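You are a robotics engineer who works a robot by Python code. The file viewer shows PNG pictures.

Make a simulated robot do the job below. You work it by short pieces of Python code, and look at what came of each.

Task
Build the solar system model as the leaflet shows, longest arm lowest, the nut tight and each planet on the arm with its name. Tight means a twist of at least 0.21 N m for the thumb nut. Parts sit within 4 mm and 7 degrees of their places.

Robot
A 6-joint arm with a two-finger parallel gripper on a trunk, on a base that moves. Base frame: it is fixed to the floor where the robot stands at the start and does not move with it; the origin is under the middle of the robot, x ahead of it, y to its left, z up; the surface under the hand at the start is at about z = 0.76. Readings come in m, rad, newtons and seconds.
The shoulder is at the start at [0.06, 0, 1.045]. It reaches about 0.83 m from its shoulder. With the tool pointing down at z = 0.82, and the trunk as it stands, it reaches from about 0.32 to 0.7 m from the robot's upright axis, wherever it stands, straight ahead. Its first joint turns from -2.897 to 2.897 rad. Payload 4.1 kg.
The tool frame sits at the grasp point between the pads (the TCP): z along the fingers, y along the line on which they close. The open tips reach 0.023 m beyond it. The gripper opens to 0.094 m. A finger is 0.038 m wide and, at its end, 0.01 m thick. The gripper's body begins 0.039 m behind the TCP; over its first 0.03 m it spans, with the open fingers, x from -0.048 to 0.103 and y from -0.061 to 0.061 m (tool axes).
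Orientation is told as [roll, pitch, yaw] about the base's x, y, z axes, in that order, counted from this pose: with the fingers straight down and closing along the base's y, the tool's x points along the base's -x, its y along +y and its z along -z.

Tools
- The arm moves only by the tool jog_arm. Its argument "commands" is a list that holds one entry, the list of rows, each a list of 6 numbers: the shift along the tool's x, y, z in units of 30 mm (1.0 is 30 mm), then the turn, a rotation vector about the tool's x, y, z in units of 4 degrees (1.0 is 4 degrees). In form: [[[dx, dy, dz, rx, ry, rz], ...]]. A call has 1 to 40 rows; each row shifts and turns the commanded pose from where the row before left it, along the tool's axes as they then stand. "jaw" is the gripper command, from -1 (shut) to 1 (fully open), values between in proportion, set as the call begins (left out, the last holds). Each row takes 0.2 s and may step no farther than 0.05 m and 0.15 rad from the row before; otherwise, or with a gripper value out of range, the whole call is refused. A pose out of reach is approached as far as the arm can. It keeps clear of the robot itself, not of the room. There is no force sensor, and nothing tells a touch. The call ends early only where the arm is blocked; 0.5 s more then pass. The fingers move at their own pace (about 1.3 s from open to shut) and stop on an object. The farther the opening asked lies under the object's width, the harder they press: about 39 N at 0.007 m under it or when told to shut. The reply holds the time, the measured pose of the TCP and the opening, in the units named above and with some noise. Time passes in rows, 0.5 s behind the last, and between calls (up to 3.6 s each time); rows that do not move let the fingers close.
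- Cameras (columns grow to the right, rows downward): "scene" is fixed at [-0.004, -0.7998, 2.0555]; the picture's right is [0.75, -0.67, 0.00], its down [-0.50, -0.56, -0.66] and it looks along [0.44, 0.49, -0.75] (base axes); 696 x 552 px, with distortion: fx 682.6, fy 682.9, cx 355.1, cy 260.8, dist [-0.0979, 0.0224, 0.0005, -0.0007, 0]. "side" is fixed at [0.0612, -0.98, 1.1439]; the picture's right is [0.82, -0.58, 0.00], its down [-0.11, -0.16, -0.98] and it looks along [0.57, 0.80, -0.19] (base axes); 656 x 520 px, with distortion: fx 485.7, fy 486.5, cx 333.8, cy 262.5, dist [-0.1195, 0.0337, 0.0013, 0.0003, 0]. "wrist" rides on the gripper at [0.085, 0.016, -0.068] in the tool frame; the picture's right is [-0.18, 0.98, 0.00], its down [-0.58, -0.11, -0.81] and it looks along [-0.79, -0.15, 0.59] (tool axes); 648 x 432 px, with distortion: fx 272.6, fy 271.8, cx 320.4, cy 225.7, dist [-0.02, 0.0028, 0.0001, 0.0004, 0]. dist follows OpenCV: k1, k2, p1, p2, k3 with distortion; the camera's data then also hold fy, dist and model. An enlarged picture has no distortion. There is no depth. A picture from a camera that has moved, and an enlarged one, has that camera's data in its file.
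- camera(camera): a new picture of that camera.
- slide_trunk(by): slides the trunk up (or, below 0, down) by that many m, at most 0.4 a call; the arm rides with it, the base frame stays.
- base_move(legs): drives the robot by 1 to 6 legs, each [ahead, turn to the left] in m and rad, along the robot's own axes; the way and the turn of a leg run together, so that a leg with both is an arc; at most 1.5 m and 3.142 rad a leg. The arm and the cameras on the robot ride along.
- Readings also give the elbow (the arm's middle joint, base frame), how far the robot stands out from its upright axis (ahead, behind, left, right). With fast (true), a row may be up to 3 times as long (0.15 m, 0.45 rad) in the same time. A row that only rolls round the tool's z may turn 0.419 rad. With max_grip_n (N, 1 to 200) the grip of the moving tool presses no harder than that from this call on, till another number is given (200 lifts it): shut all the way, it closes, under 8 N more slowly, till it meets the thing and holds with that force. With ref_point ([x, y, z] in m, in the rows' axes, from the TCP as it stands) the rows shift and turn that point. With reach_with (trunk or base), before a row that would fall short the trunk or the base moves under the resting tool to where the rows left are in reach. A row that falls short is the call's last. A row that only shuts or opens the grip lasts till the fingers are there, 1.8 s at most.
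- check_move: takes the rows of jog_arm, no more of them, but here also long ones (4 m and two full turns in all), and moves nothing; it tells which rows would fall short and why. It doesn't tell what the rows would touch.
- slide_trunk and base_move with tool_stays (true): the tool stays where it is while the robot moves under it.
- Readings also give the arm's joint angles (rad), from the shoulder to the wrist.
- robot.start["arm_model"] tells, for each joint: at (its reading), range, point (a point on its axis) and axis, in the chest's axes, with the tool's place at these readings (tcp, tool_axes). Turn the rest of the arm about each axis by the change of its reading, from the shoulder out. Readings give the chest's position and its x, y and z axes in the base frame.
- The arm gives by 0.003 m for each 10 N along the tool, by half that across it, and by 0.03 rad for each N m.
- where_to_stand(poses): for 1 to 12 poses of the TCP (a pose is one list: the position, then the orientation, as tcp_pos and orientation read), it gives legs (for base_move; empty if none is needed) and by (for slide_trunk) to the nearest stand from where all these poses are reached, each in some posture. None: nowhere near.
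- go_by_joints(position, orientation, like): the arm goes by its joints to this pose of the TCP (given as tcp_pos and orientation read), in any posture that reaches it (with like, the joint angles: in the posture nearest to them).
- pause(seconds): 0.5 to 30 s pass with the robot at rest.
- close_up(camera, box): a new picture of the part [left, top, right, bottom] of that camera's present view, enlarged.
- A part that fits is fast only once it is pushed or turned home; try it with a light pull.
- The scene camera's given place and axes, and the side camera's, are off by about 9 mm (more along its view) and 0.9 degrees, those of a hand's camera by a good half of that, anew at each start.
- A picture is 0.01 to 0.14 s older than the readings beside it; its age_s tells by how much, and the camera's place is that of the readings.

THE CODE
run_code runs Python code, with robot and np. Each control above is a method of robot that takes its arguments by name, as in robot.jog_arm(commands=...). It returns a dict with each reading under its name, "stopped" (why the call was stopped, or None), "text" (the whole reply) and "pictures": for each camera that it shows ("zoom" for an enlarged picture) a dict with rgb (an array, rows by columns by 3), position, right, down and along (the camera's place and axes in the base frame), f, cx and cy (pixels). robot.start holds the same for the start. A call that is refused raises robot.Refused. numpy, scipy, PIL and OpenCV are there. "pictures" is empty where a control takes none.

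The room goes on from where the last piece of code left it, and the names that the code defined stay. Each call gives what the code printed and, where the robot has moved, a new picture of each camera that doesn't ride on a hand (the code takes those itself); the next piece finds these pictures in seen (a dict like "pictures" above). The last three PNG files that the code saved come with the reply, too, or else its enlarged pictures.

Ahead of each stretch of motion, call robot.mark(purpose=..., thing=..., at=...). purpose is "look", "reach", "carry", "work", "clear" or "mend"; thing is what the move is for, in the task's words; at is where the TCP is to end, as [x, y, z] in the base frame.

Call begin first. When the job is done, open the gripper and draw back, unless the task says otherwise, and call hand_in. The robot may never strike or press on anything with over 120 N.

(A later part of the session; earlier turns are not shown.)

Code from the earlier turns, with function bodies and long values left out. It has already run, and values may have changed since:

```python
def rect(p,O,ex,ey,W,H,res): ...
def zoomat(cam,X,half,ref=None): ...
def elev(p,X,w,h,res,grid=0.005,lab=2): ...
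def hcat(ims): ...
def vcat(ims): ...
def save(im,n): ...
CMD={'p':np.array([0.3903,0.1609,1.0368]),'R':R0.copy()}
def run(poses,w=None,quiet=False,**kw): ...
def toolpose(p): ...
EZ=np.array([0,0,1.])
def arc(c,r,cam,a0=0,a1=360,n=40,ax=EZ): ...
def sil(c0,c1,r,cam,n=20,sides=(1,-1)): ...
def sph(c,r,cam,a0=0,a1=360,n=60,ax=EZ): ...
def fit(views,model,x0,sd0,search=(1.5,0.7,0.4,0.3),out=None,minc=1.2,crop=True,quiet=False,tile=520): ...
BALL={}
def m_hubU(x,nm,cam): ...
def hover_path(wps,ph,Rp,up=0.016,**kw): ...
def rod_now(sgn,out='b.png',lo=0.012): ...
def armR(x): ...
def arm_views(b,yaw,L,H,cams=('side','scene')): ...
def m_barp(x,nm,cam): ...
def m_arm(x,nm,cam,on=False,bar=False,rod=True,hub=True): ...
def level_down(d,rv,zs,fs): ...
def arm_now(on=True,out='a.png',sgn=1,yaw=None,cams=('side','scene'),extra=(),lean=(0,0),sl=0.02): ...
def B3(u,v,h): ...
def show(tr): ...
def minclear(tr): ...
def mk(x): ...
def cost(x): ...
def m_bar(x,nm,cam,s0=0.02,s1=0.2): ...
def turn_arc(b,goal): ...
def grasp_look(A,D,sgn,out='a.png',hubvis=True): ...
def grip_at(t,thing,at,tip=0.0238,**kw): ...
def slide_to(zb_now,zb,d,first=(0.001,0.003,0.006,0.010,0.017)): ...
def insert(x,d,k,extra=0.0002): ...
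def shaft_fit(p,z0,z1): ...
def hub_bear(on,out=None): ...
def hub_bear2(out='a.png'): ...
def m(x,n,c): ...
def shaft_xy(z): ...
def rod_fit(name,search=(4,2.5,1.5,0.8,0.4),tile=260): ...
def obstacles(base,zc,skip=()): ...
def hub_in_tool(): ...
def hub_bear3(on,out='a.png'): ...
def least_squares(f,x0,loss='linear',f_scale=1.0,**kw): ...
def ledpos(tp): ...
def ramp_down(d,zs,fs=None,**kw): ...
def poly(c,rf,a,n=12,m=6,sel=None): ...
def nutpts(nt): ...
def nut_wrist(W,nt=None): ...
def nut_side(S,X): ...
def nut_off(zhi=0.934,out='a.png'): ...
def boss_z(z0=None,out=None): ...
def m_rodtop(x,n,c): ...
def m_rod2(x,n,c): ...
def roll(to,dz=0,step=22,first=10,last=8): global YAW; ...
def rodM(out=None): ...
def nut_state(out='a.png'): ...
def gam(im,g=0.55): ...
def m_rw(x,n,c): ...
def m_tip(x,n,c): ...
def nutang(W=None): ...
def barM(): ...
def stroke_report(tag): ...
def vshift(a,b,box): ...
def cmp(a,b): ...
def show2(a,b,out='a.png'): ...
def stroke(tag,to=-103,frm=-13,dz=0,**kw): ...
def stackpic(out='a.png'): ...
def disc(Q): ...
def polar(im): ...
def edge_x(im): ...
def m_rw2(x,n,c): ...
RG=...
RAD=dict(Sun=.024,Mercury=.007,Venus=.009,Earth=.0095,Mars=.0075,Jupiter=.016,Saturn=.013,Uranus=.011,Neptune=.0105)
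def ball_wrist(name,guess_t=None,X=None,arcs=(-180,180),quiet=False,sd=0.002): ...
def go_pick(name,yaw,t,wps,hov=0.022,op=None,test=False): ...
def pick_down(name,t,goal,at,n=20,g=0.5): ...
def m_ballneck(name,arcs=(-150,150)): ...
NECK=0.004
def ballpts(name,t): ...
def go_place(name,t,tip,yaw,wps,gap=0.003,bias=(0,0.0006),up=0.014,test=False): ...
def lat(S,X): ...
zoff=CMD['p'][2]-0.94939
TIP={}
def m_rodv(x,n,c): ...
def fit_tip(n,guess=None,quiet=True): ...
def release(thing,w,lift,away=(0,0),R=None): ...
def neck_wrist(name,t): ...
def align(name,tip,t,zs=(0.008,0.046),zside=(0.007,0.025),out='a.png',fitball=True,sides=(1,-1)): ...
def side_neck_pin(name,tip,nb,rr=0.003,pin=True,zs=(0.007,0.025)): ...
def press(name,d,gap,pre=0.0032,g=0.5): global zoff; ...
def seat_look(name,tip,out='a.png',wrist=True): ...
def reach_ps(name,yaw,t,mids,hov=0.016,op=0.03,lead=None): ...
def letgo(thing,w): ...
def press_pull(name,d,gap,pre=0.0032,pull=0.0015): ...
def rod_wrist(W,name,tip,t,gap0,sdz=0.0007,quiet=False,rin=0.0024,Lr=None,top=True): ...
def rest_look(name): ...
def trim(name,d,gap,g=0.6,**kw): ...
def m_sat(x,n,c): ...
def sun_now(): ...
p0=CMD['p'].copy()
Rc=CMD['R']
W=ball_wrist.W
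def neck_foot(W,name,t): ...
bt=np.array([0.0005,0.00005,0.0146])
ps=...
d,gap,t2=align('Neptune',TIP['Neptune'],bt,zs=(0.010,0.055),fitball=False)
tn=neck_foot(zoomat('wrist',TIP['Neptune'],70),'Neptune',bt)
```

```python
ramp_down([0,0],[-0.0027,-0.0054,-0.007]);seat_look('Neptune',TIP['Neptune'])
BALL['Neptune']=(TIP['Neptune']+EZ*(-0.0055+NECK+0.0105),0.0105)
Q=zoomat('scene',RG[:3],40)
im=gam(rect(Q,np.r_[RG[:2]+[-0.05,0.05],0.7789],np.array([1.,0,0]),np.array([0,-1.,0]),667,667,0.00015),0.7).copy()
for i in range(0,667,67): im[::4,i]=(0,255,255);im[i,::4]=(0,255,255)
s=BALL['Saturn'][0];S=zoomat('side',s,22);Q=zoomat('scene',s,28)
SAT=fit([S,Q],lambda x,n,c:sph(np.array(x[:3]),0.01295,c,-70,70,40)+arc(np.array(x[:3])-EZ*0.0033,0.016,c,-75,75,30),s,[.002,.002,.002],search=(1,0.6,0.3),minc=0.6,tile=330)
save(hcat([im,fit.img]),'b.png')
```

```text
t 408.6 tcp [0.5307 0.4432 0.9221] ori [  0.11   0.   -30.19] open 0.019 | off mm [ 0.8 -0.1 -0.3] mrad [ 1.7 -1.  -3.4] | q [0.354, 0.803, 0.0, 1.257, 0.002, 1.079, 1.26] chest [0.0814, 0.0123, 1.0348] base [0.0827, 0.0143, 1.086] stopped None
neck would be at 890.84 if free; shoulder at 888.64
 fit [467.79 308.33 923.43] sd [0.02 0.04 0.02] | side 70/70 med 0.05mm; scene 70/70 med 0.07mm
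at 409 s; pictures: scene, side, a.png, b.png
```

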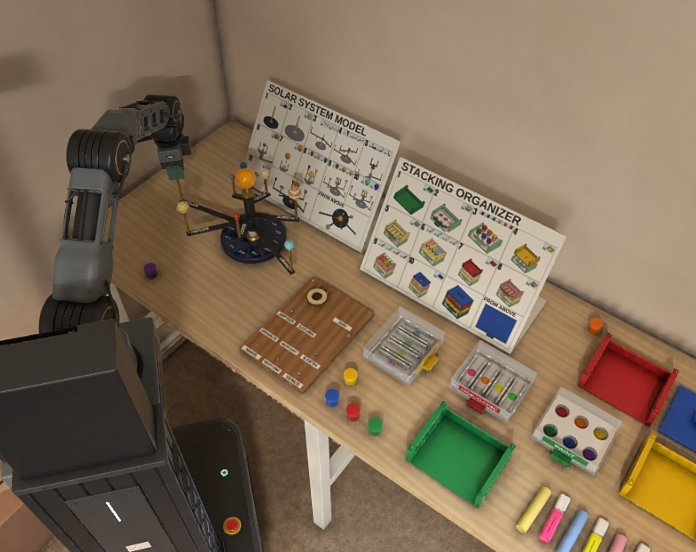

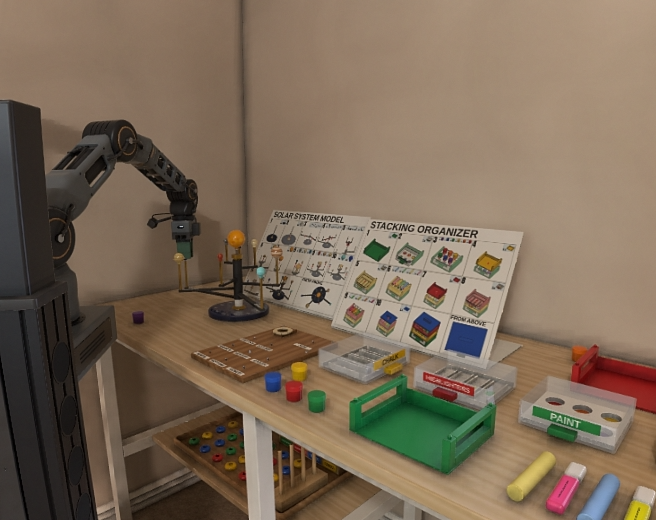

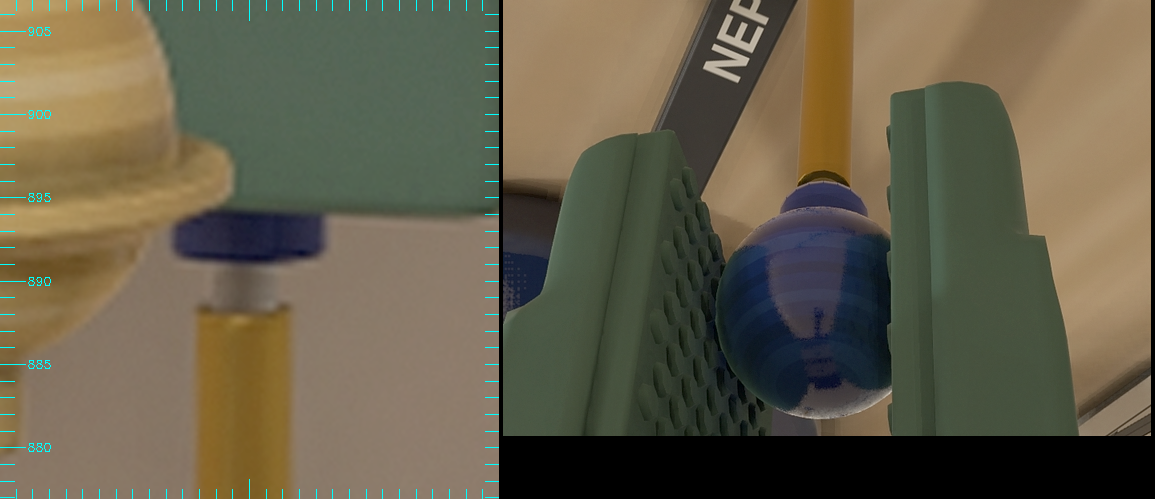

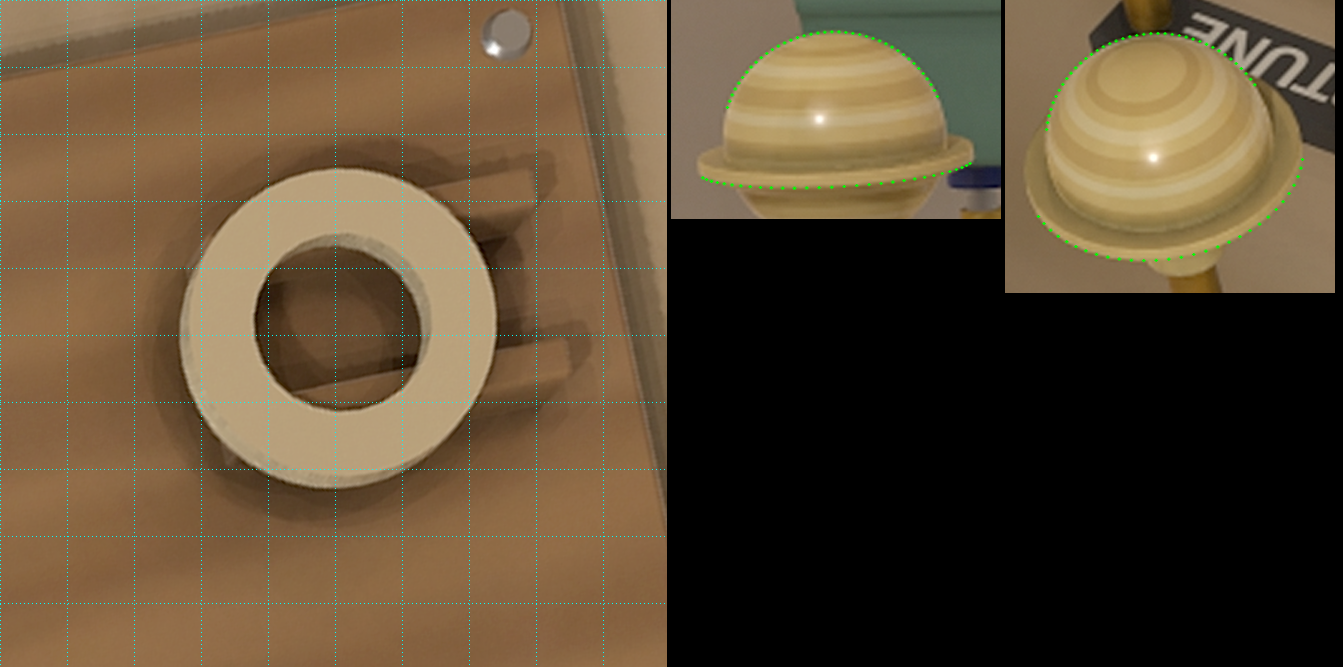

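```python
robot.mark(purpose='mend',thing='Neptune',at=[float(v) for v in CMD['p']-EZ*0.008])
tip=TIP['Neptune']
def nep():
    S=zoomat('side',tip-EZ*0.045,26);return gam(elev(S,tip-EZ*0.045,0.024,0.1,0.00008,grid=0.001,lab=5),0.7)
e0=nep()
ramp_down([0,0],[0.0017,0.0034,0.0051,0.0068,0.0082])
e1=nep();print('free',CMD['p'][2]-zoff)
save(vcat([hcat([e0[:260],e1[:260]]),hcat([e0[-260:],e1[-260:]])]),'a.png')
def vs2(a,b,box,res=0.08):
    x0,y0,x1,y1=box;pa=a[y0:y1,x0:x1].astype(float).mean(1);pb=b[y0:y1,x0:x1].astype(float).mean(1);ga=np.gradient(pa,axis=0);gb=np.gradient(pb,axis=0);t=np.arange(len(pa))
    ss=np.arange(-40,40,0.1);e=[sum(((np.interp(t+s,t,gb[:,j])-ga[:,j])**2).sum() for j in range(3)) for s in ss];return ss[np.argmin(e)]*res
print('bar down by',vs2(e0,e1,(110,1120,190,1245)))
seat_look('Neptune',tip,out='b.png')
```

```text
t 409.7 tcp [0.5297 0.4433 0.9168] ori [  0.23   0.   -30.08] open 0.019 | off mm [-0.2  0.   2.6] mrad [ 3.5 -2.  -1.4] | q [0.354, 0.813, 0.0, 1.257, 0.002, 1.066, 1.258] chest [0.081, 0.0121, 1.0348] base [0.0827, 0.0143, 1.088] stopped None
free 0.8826436160940688
bar down by 0.456000000000052
neck would be at 882.64 if free; shoulder at 888.64
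at 410 s; pictures: scene, side, a.png, b.png
```

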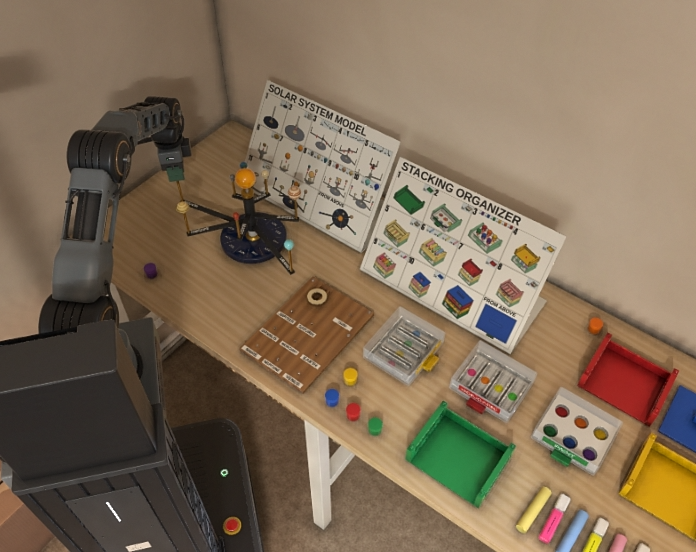

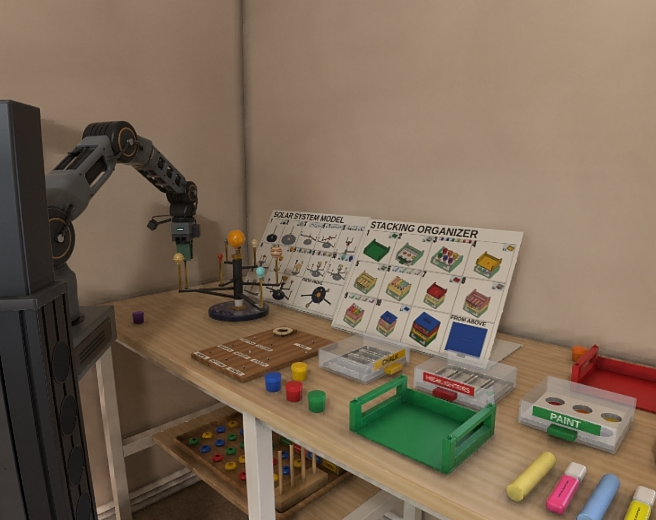

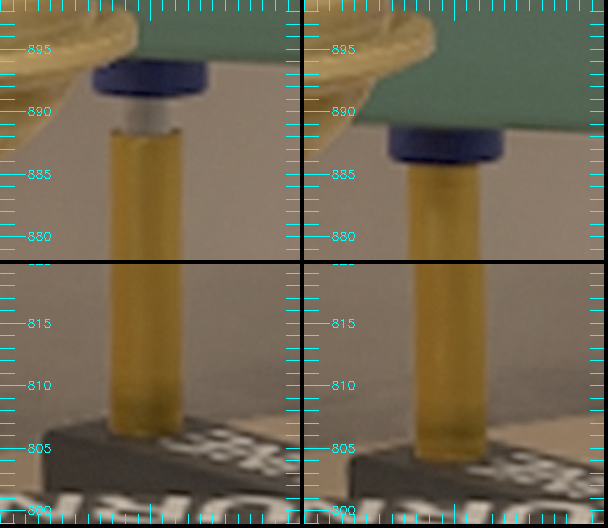

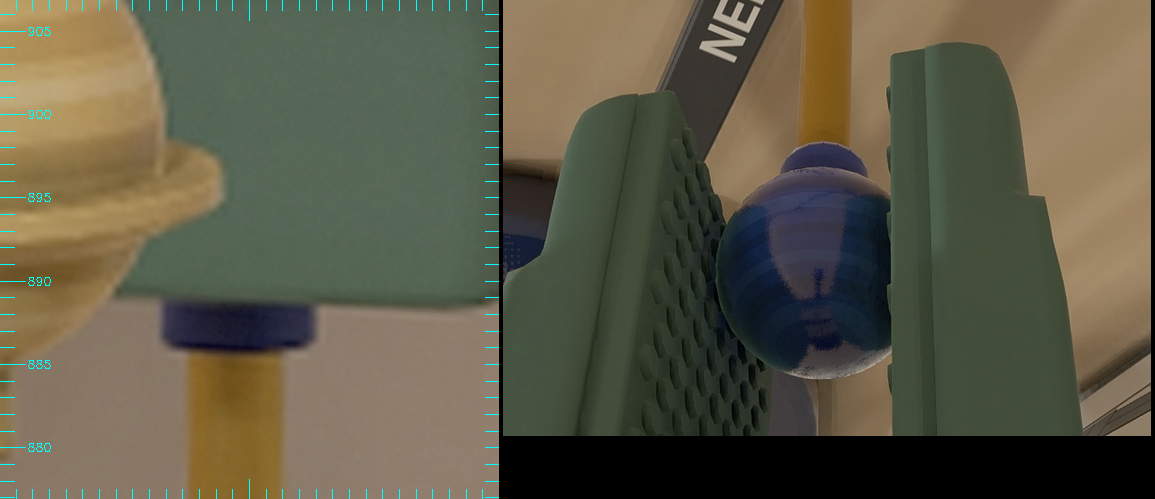

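```python
ramp_down([0,0],[-0.002,-0.004,-0.0056,-0.0064])
e2=nep();print('free',CMD['p'][2]-zoff)
save(vcat([hcat([e[:260] for e in(e0,e1,e2)]),hcat([e[-260:] for e in(e0,e1,e2)])]),'a.png');seat_look('Neptune',tip,out='b.png')
```

```text
t 410.9 tcp [0.5289 0.4437 0.9197] ori [  0.06   0.   -30.19] open 0.019 | off mm [-1.   0.4 -0.9] mrad [ 0.9 -0.5 -3.4] | q [0.353, 0.805, 0.0, 1.26, 0.0, 1.075, 1.262] chest [0.0815, 0.0123, 1.0347] base [0.0827, 0.0142, 1.086] stopped None
free 0.8890436160940688
neck would be at 889.04 if free; shoulder at 888.64
at 411 s; pictures: scene, side, a.png, b.png
```

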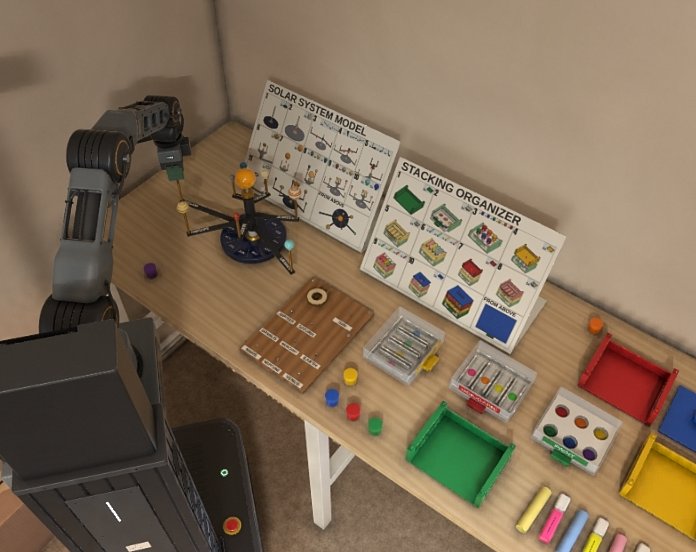

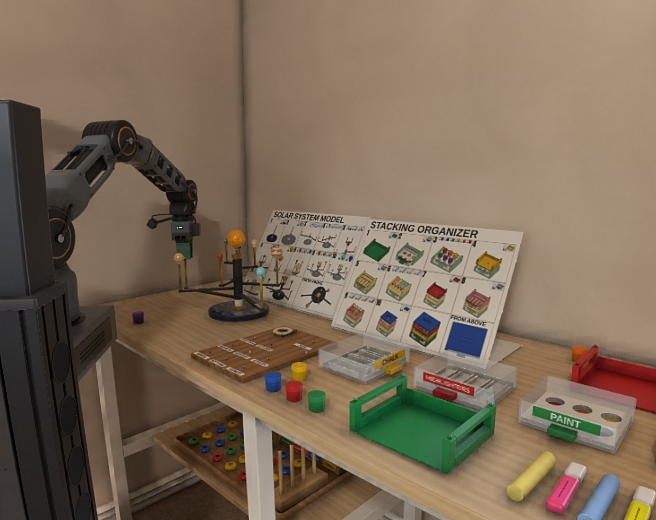

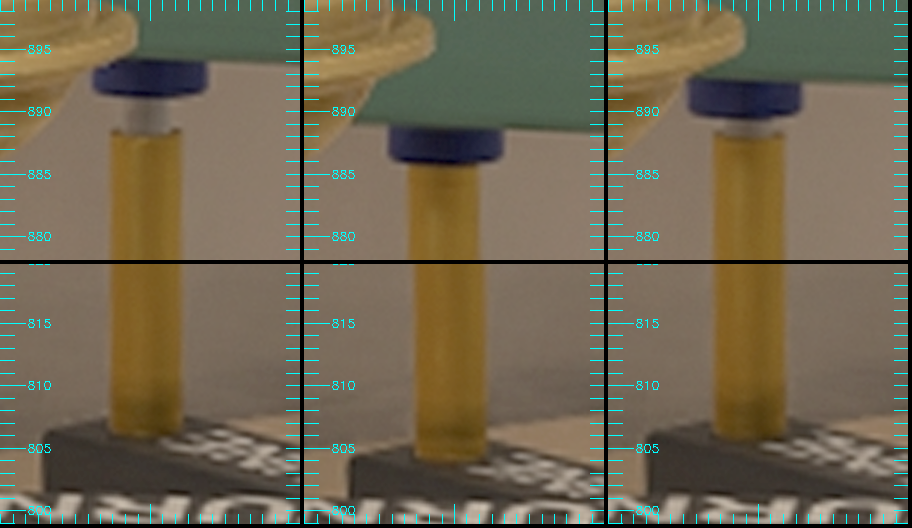

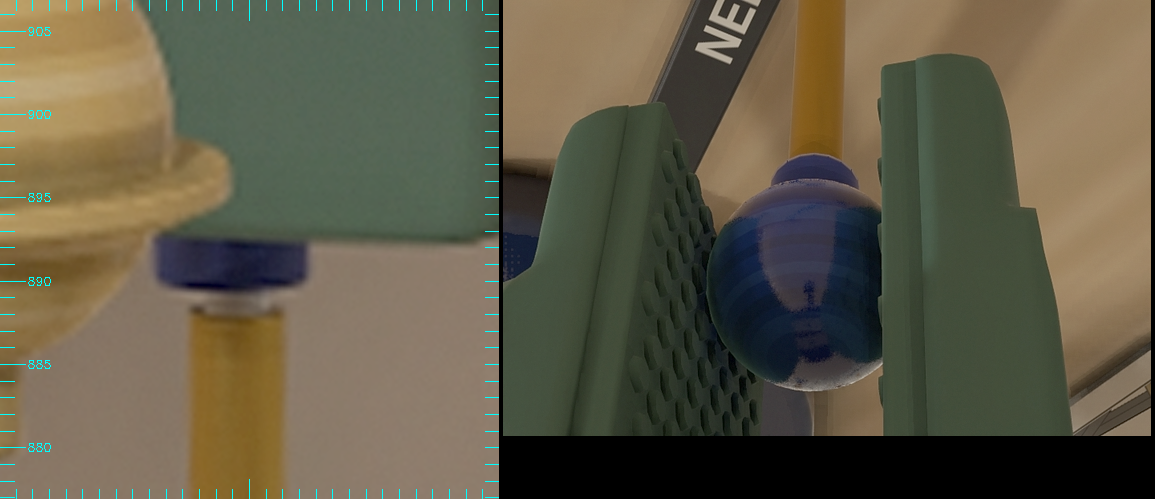

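```python
zoff-=0.0008
ramp_down([-0.00025,0.0006],[0.0016,0.0032,0.0048,0.0064,0.008,0.0092],fs=[0,0.15,0.4,0.65,0.87,1])
e3=nep();print('free',CMD['p'][2]-zoff)
save(vcat([hcat([e[:300] for e in(e0,e1,e3)]),hcat([e[-260:] for e in(e0,e1,e3)])]),'a.png');seat_look('Neptune',tip,out='b.png')
W=zoomat('wrist',tip-EZ*0.012,85);tn=neck_foot(W,'Neptune',bt);a,R=toolpose(W);e=lat(W,tip)
B=fit([W],lambda x,n,c:sil(tip+e*x[0]-EZ*0.012,tip+e*x[0]-EZ*0.03,x[1],c,50),[0,0.003],[.002,.0001],search=(2,1.2,0.6,0.3),minc=0.6,tile=300);print('neck off rod across the wrist view',((a+R@tn)-(tip+e*B[0]))@e*1000)
```

```text
t 412.3 tcp [0.5287 0.4444 0.9143] ori [  0.23   0.   -30.08] open 0.019 | off mm [-0.9  0.5  2.9] mrad [ 3.5 -2.  -1.4] | q [0.353, 0.815, 0.0, 1.26, 0.002, 1.063, 1.262] chest [0.0821, 0.011, 1.0344] base [0.0827, 0.0143, 1.088] stopped None
free 0.8806436160940688
neck would be at 880.64 if free; shoulder at 888.64
  neck foot in tool [ 0.15 -0.1  29.11]
 fit [0.76 2.89] sd [0.01 0.01] | wrist 89/100 med 0.01mm
neck off rod across the wrist view -0.18594393530598965
at 412 s; pictures: scene, side, a.png, b.png
```

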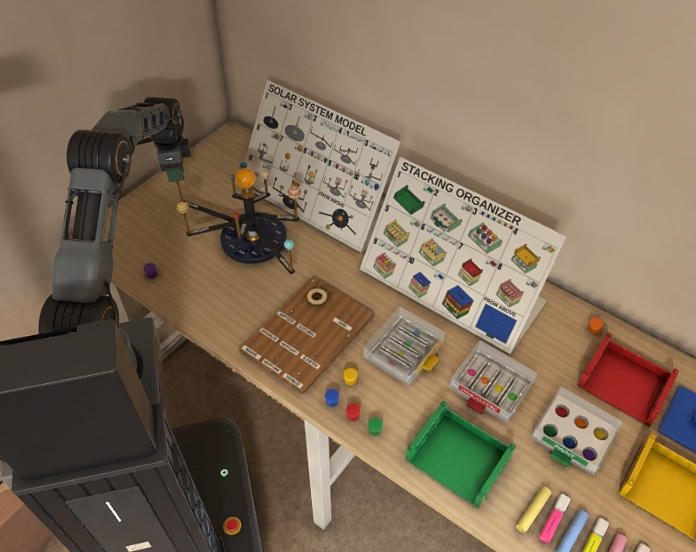

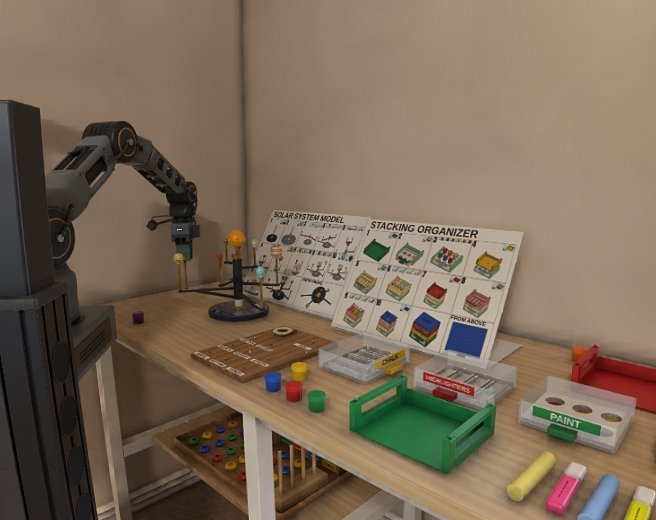

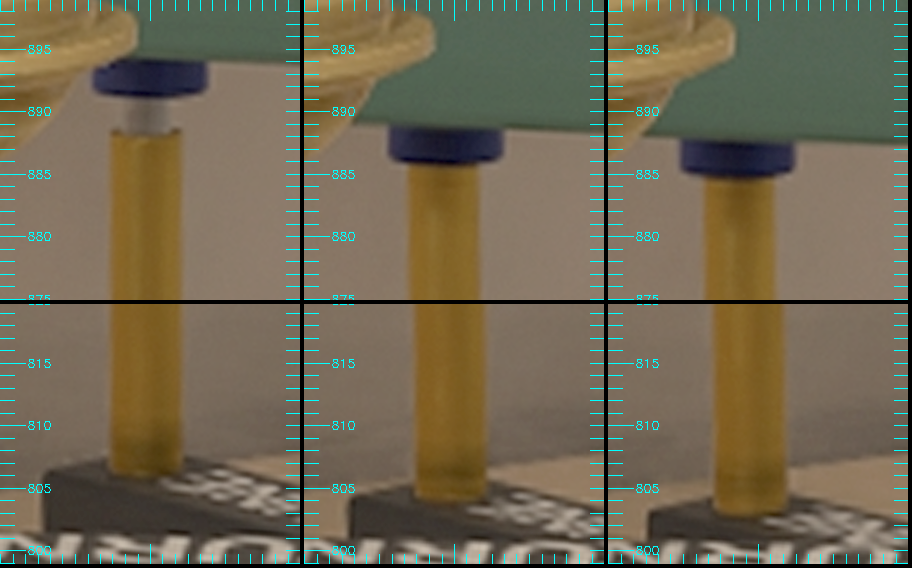

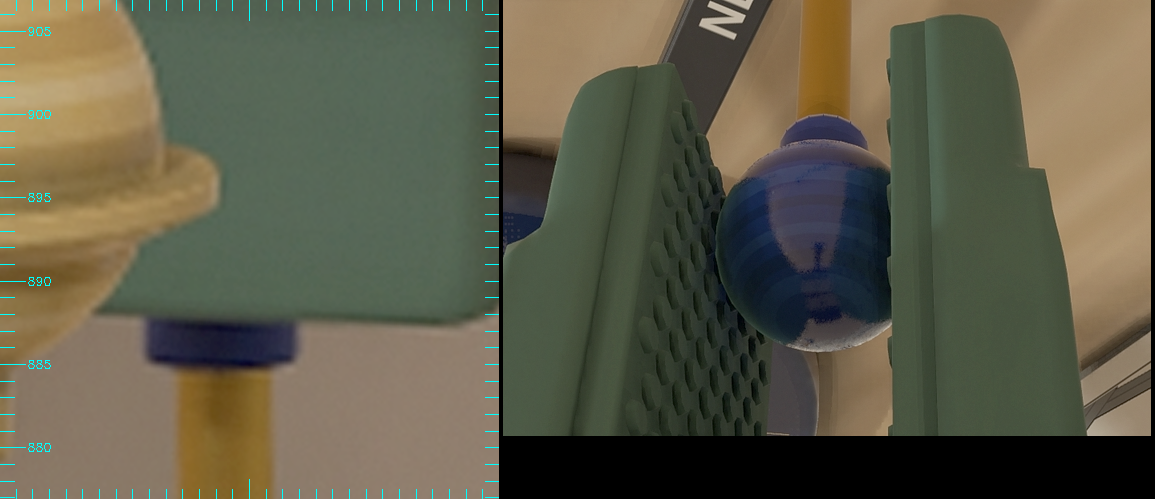

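```python
ramp_down([0.00025,-0.0006],[-0.002,-0.0044,-0.0068,-0.0085,-0.0094],fs=[0.25,0.55,0.85,1,1])
e4=nep();print('free',CMD['p'][2]-zoff)
save(vcat([hcat([e[:300] for e in(e0,e2,e4)]),hcat([e[-260:] for e in(e0,e2,e4)])]),'a.png');seat_look('Neptune',tip,out='b.png')
```

```text
t 413.6 tcp [0.5298 0.4428 0.9187] ori [ -0.06   0.06 -30.19] open 0.019 | off mm [-0.1 -0.5 -2.1] mrad [-0.4  1.4 -3.4] | q [0.354, 0.808, 0.0, 1.257, 0.0, 1.077, 1.26] chest [0.0826, 0.0113, 1.0343] base [0.0827, 0.0143, 1.086] stopped None
free 0.8900436160940688
neck would be at 890.04 if free; shoulder at 888.64
at 414 s; pictures: scene, side, a.png, b.png
```

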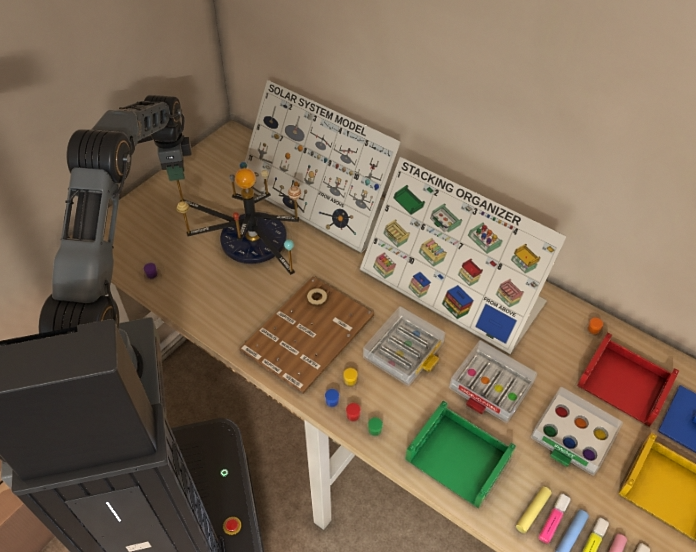

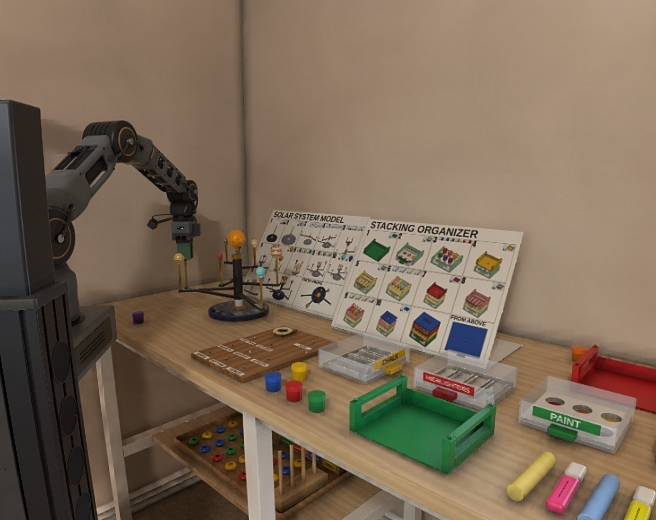

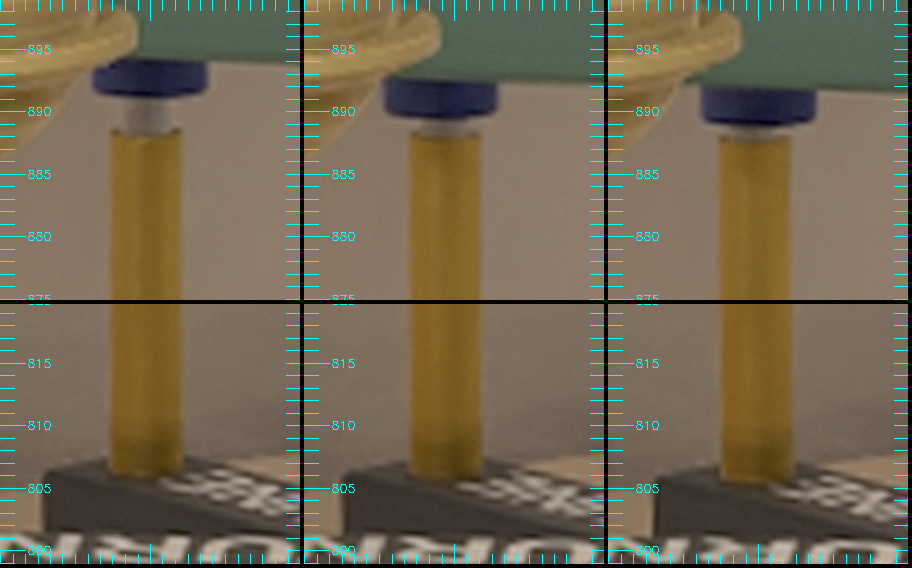

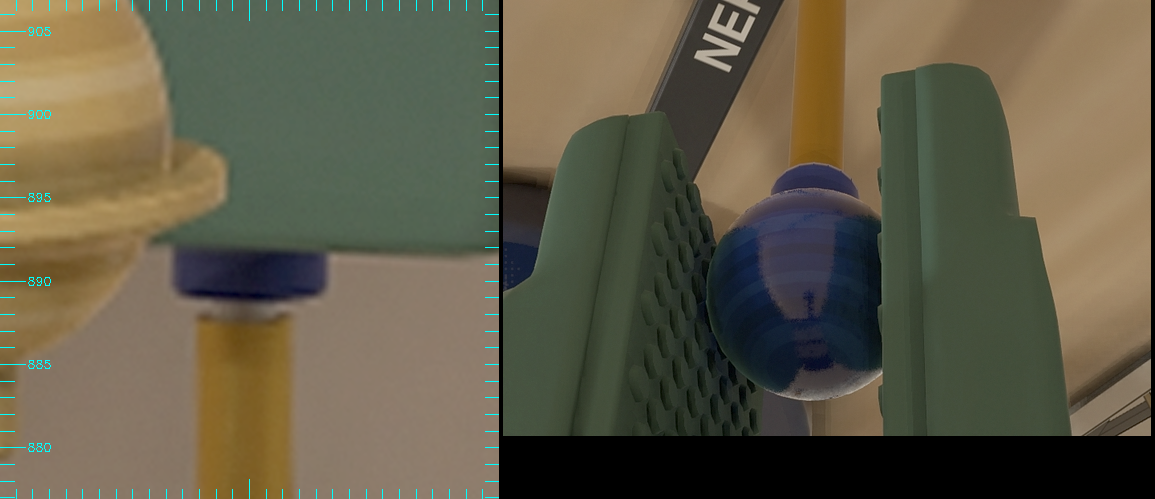

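```python
robot.mark(purpose='mend',thing='Neptune',at=[float(v) for v in CMD['p']-EZ*0.002])
ramp_down([0,0],[-0.004,-0.012,-0.02,-0.023,-0.02,-0.014,-0.0095,-0.0072,-0.0064])
d,gap,t2=align('Neptune',TIP['Neptune'],bt*[1,1,1]+[-0.00035,-0.0001,0],zs=(0.010,0.04),fitball=False)
```

```text
t 415.5 tcp [0.5301 0.4432 0.9265] ori [  0.06   0.06 -30.19] open 0.019 | off mm [ 0.2 -0.1 -0.7] mrad [ 1.4  0.4 -3.4] | q [0.354, 0.799, 0.0, 1.25, 0.0, 1.091, 1.26] chest [0.0832, 0.0121, 1.0337] base [0.0827, 0.0143, 1.088] stopped None
 fit [0.59 2.86] sd [0.01 0.01] | wrist 100/100 med 0.02mm
   side radii 4.59 2.8
   wrist across [0.7  0.71] -0.19 mm; own fit [ -0.39   0.11 -17.32]
   side across [-0.95  0.31] 0.2 mm; own fit [-0.19  0.06 -3.25]
to axis mm [-0.23 -0.04] neck above pin top 3.25 pin top 893.51 neck 896.76
at 416 s; pictures: scene, side, a.png
```

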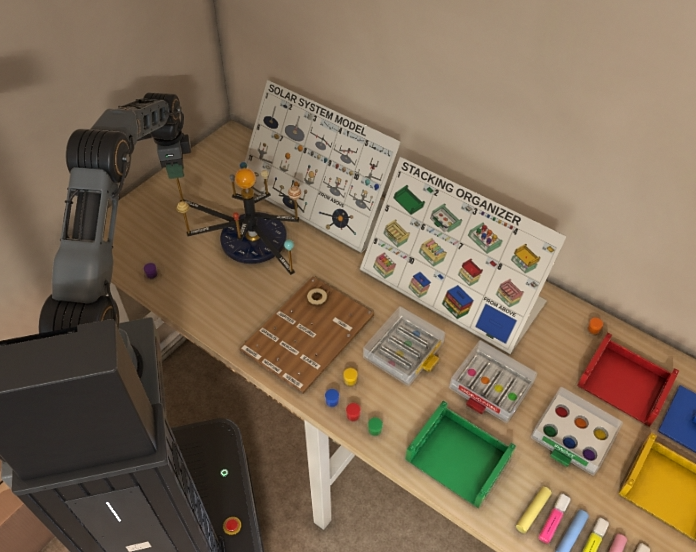

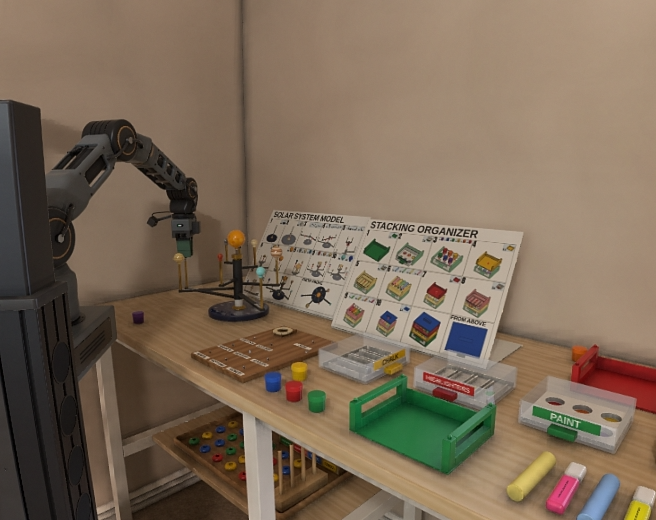

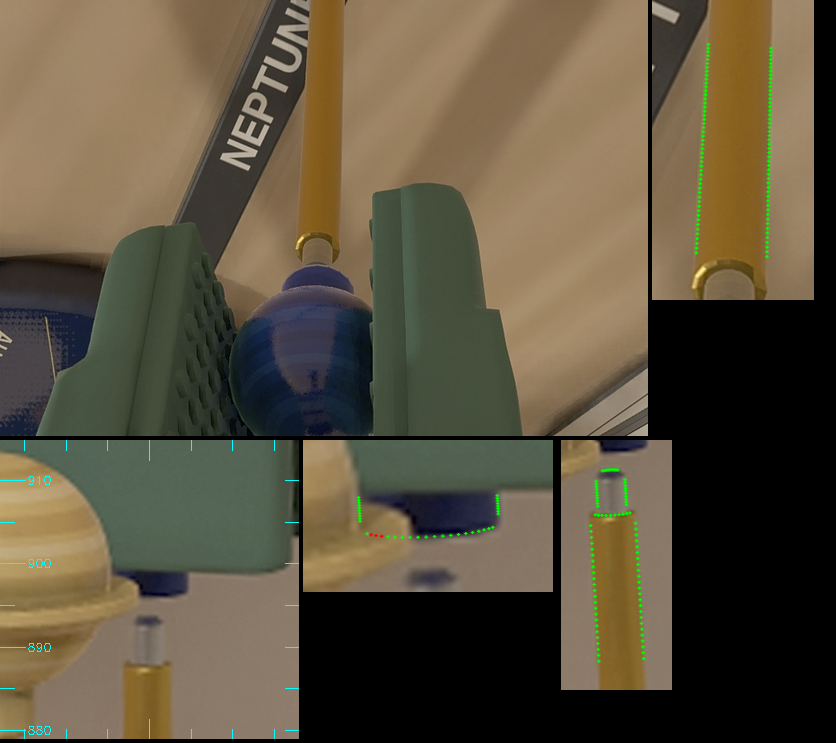

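```python
zoff=CMD['p'][2]-align.neck
e5=nep()
T=align.neck-0.8878
ramp_down(d*0.3,list(T*np.arange(1,6)/5))
e6=nep();print('free',CMD['p'][2]-zoff)
save(vcat([hcat([e[:300] for e in(e5,e6)]),hcat([e[-260:] for e in(e5,e6)])]),'a.png');seat_look('Neptune',tip,out='b.png')
```

```text
t 416.9 tcp [0.5306 0.4433 0.9175] ori [  0.06   0.06 -30.19] open 0.019 | off mm [ 0.8  0.1 -0.7] mrad [ 1.4  0.4 -3.4] | q [0.354, 0.812, 0.0, 1.255, 0.0, 1.073, 1.26] chest [0.0831, 0.012, 1.0337] base [0.0827, 0.0143, 1.088] stopped None
free 0.8878
neck would be at 887.80 if free; shoulder at 888.21
at 417 s; pictures: scene, side, a.png, b.png
```

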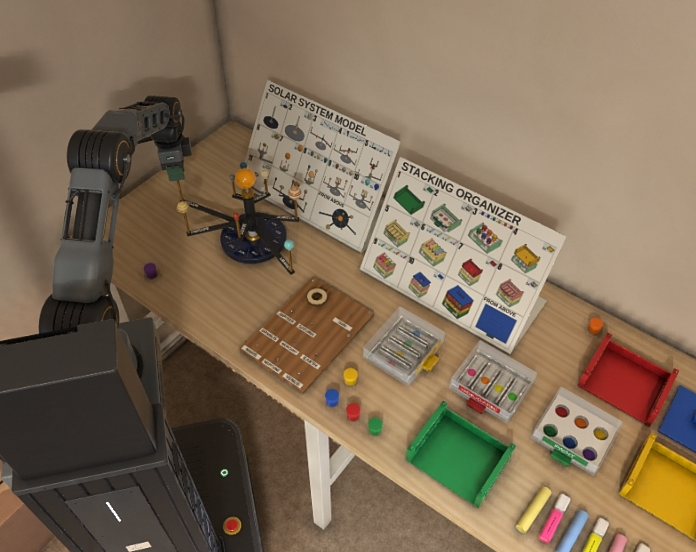

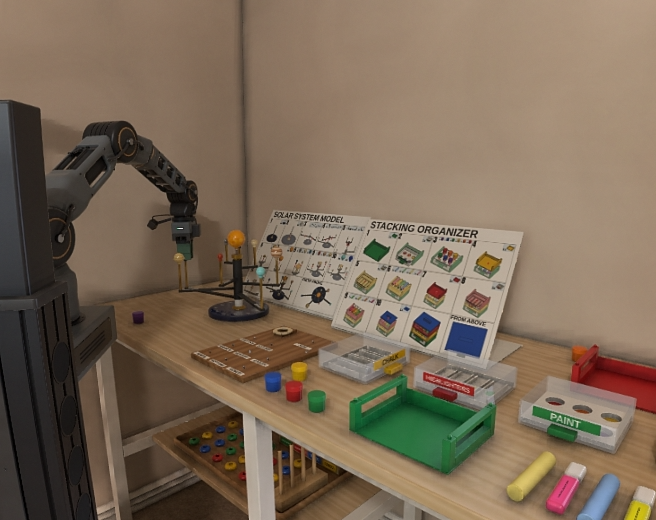

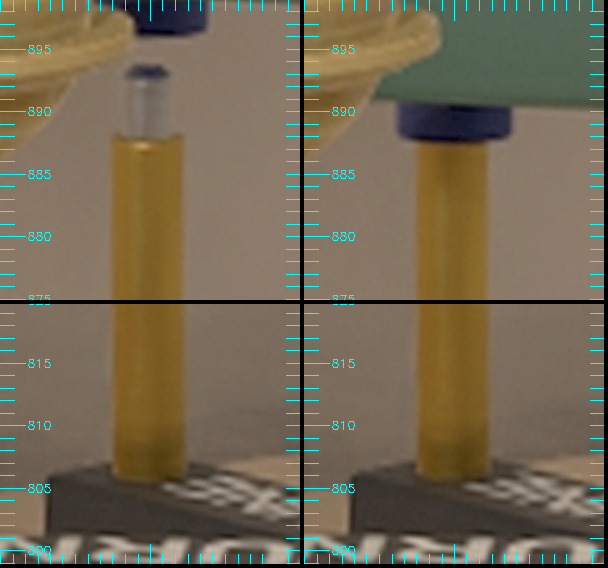

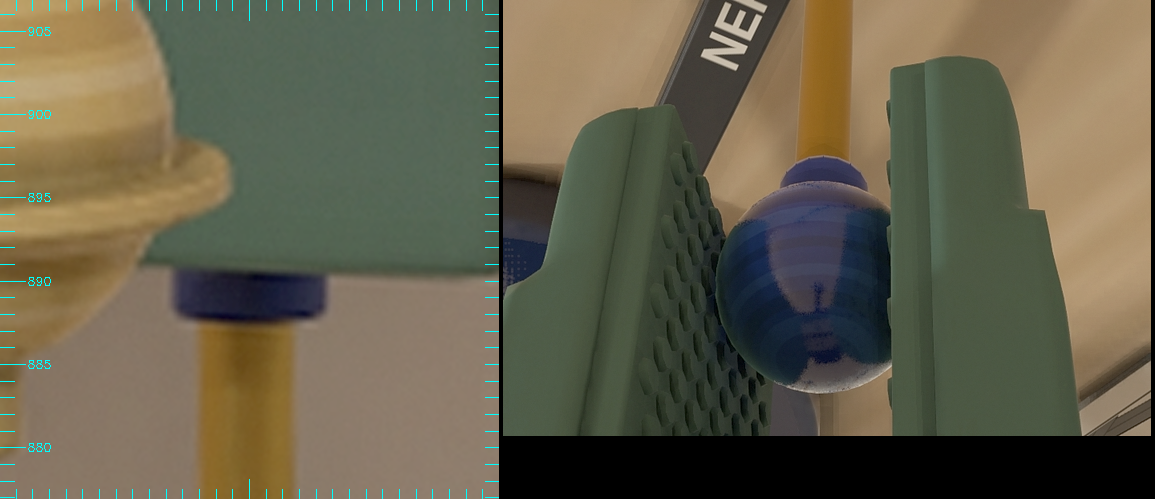

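```python
ramp_down([-0.0003,0.0004],[0.0017,0.0034,0.0051],fs=[0.35,0.7,1])
def centring():
    S=zoomat('side',tip,22);z0=max(CMD['p'][2]-zoff,0.8882-0.39*(0.8882-(CMD['p'][2]-zoff)));S,A2,B2=side_neck_pin('Neptune',tip,np.r_[tip[:2],z0],0.00295,False,(0.8939-z0+0.001,0.8939-z0+0.008))
    W=zoomat('wrist',tip-EZ*0.012,85);tn=neck_foot(W,'Neptune',bt);a,R=toolpose(W);e=lat(W,tip)
    B=fit([W],lambda x,n,c:sil(tip+e*x[0]-EZ*0.012,tip+e*x[0]-EZ*0.025,x[1],c,50),[0,0.003],[.002,.0001],search=(2,1.2,0.6,0.3),minc=0.6,tile=300,quiet=True)
    print('neck z %.2f free %.2f; off rod: side %.2f wrist %.2f'%(A2[2]*1000,(CMD['p'][2]-zoff)*1000,(A2-B2)@lat(S,tip)*1000,((a+R@tn)-(tip+e*B[0]))@e*1000))
centring();seat_look('Neptune',tip,out='b.png')
```

```text
t 417.8 tcp [0.5297 0.4441 0.9169] ori [  0.29  -0.06 -30.19] open 0.019 | off mm [0.2 0.5 3.8] mrad [ 3.8 -3.4 -3.4] | q [0.353, 0.813, 0.0, 1.258, 0.0, 1.065, 1.262] chest [0.0828, 0.0119, 1.0338] base [0.0827, 0.0143, 1.088] stopped None
   side radii 4.59 2.78
  neck foot in tool [ 0.13 -0.09 29.11]
neck z 886.58 free 882.70; off rod: side -0.05 wrist 0.00
neck would be at 882.70 if free; shoulder at 888.21
at 418 s; pictures: scene, side, b.png
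```

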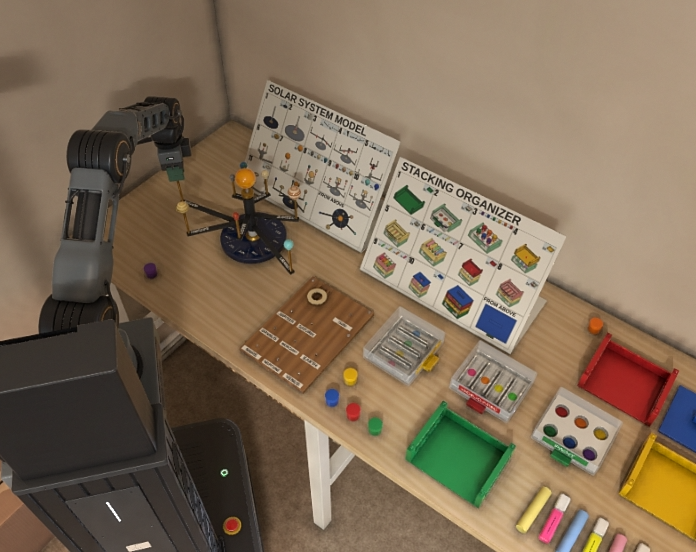

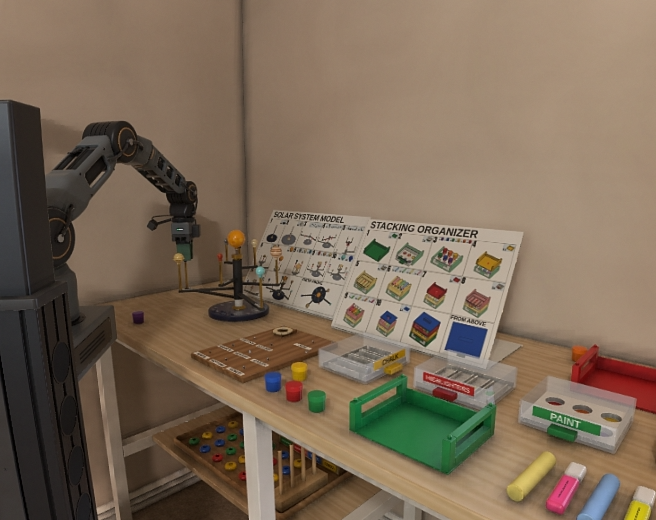

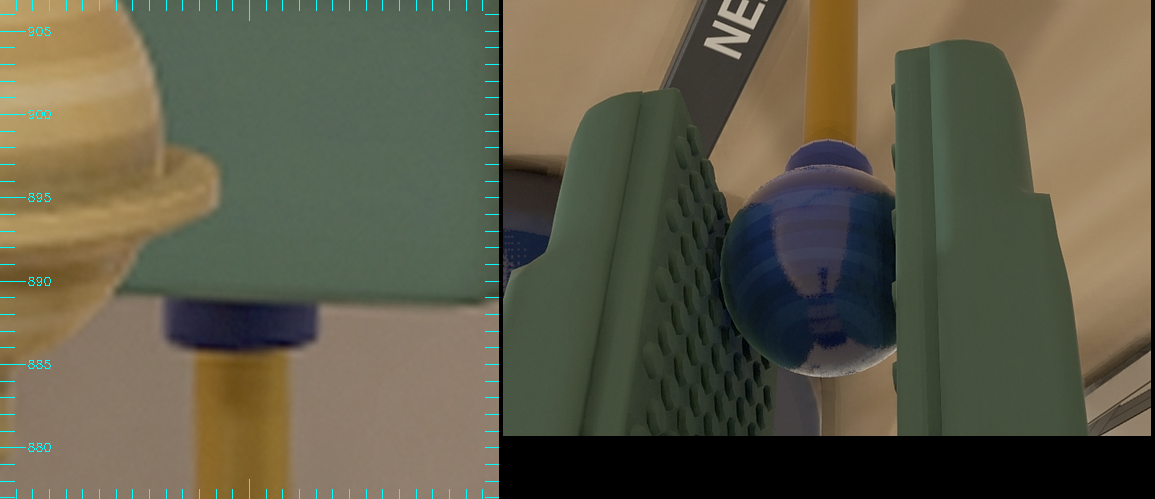

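```python
import inspect
robot.mark(purpose='work',thing='Neptune',at=[float(v) for v in CMD['p']+EZ*0.0064])
ramp_down([0.0003,-0.0004],[-0.002,-0.004,-0.0055,-0.0064])
centring();seat_look('Neptune',tip,'a.png');save(nep(),'b.png')
```

```text
t 418.8 tcp [0.5307 0.4439 0.9174] ori [  0.23   0.17 -30.08] open 0.019 | off mm [ 0.9  0.7 -2.1] mrad [ 5.   0.6 -1.4] | q [0.356, 0.806, 0.0, 1.262, 0.003, 1.07, 1.257] chest [0.0831, 0.0123, 1.0337] base [0.0827, 0.0143, 1.088] stopped None
   side radii 4.49 2.78
  neck foot in tool [ 0.12 -0.09 29.11]
neck z 888.46 free 889.10; off rod: side 0.00 wrist 0.05
neck would be at 889.10 if free; shoulder at 888.21
at 419 s; pictures: scene, side, a.png, b.png
```

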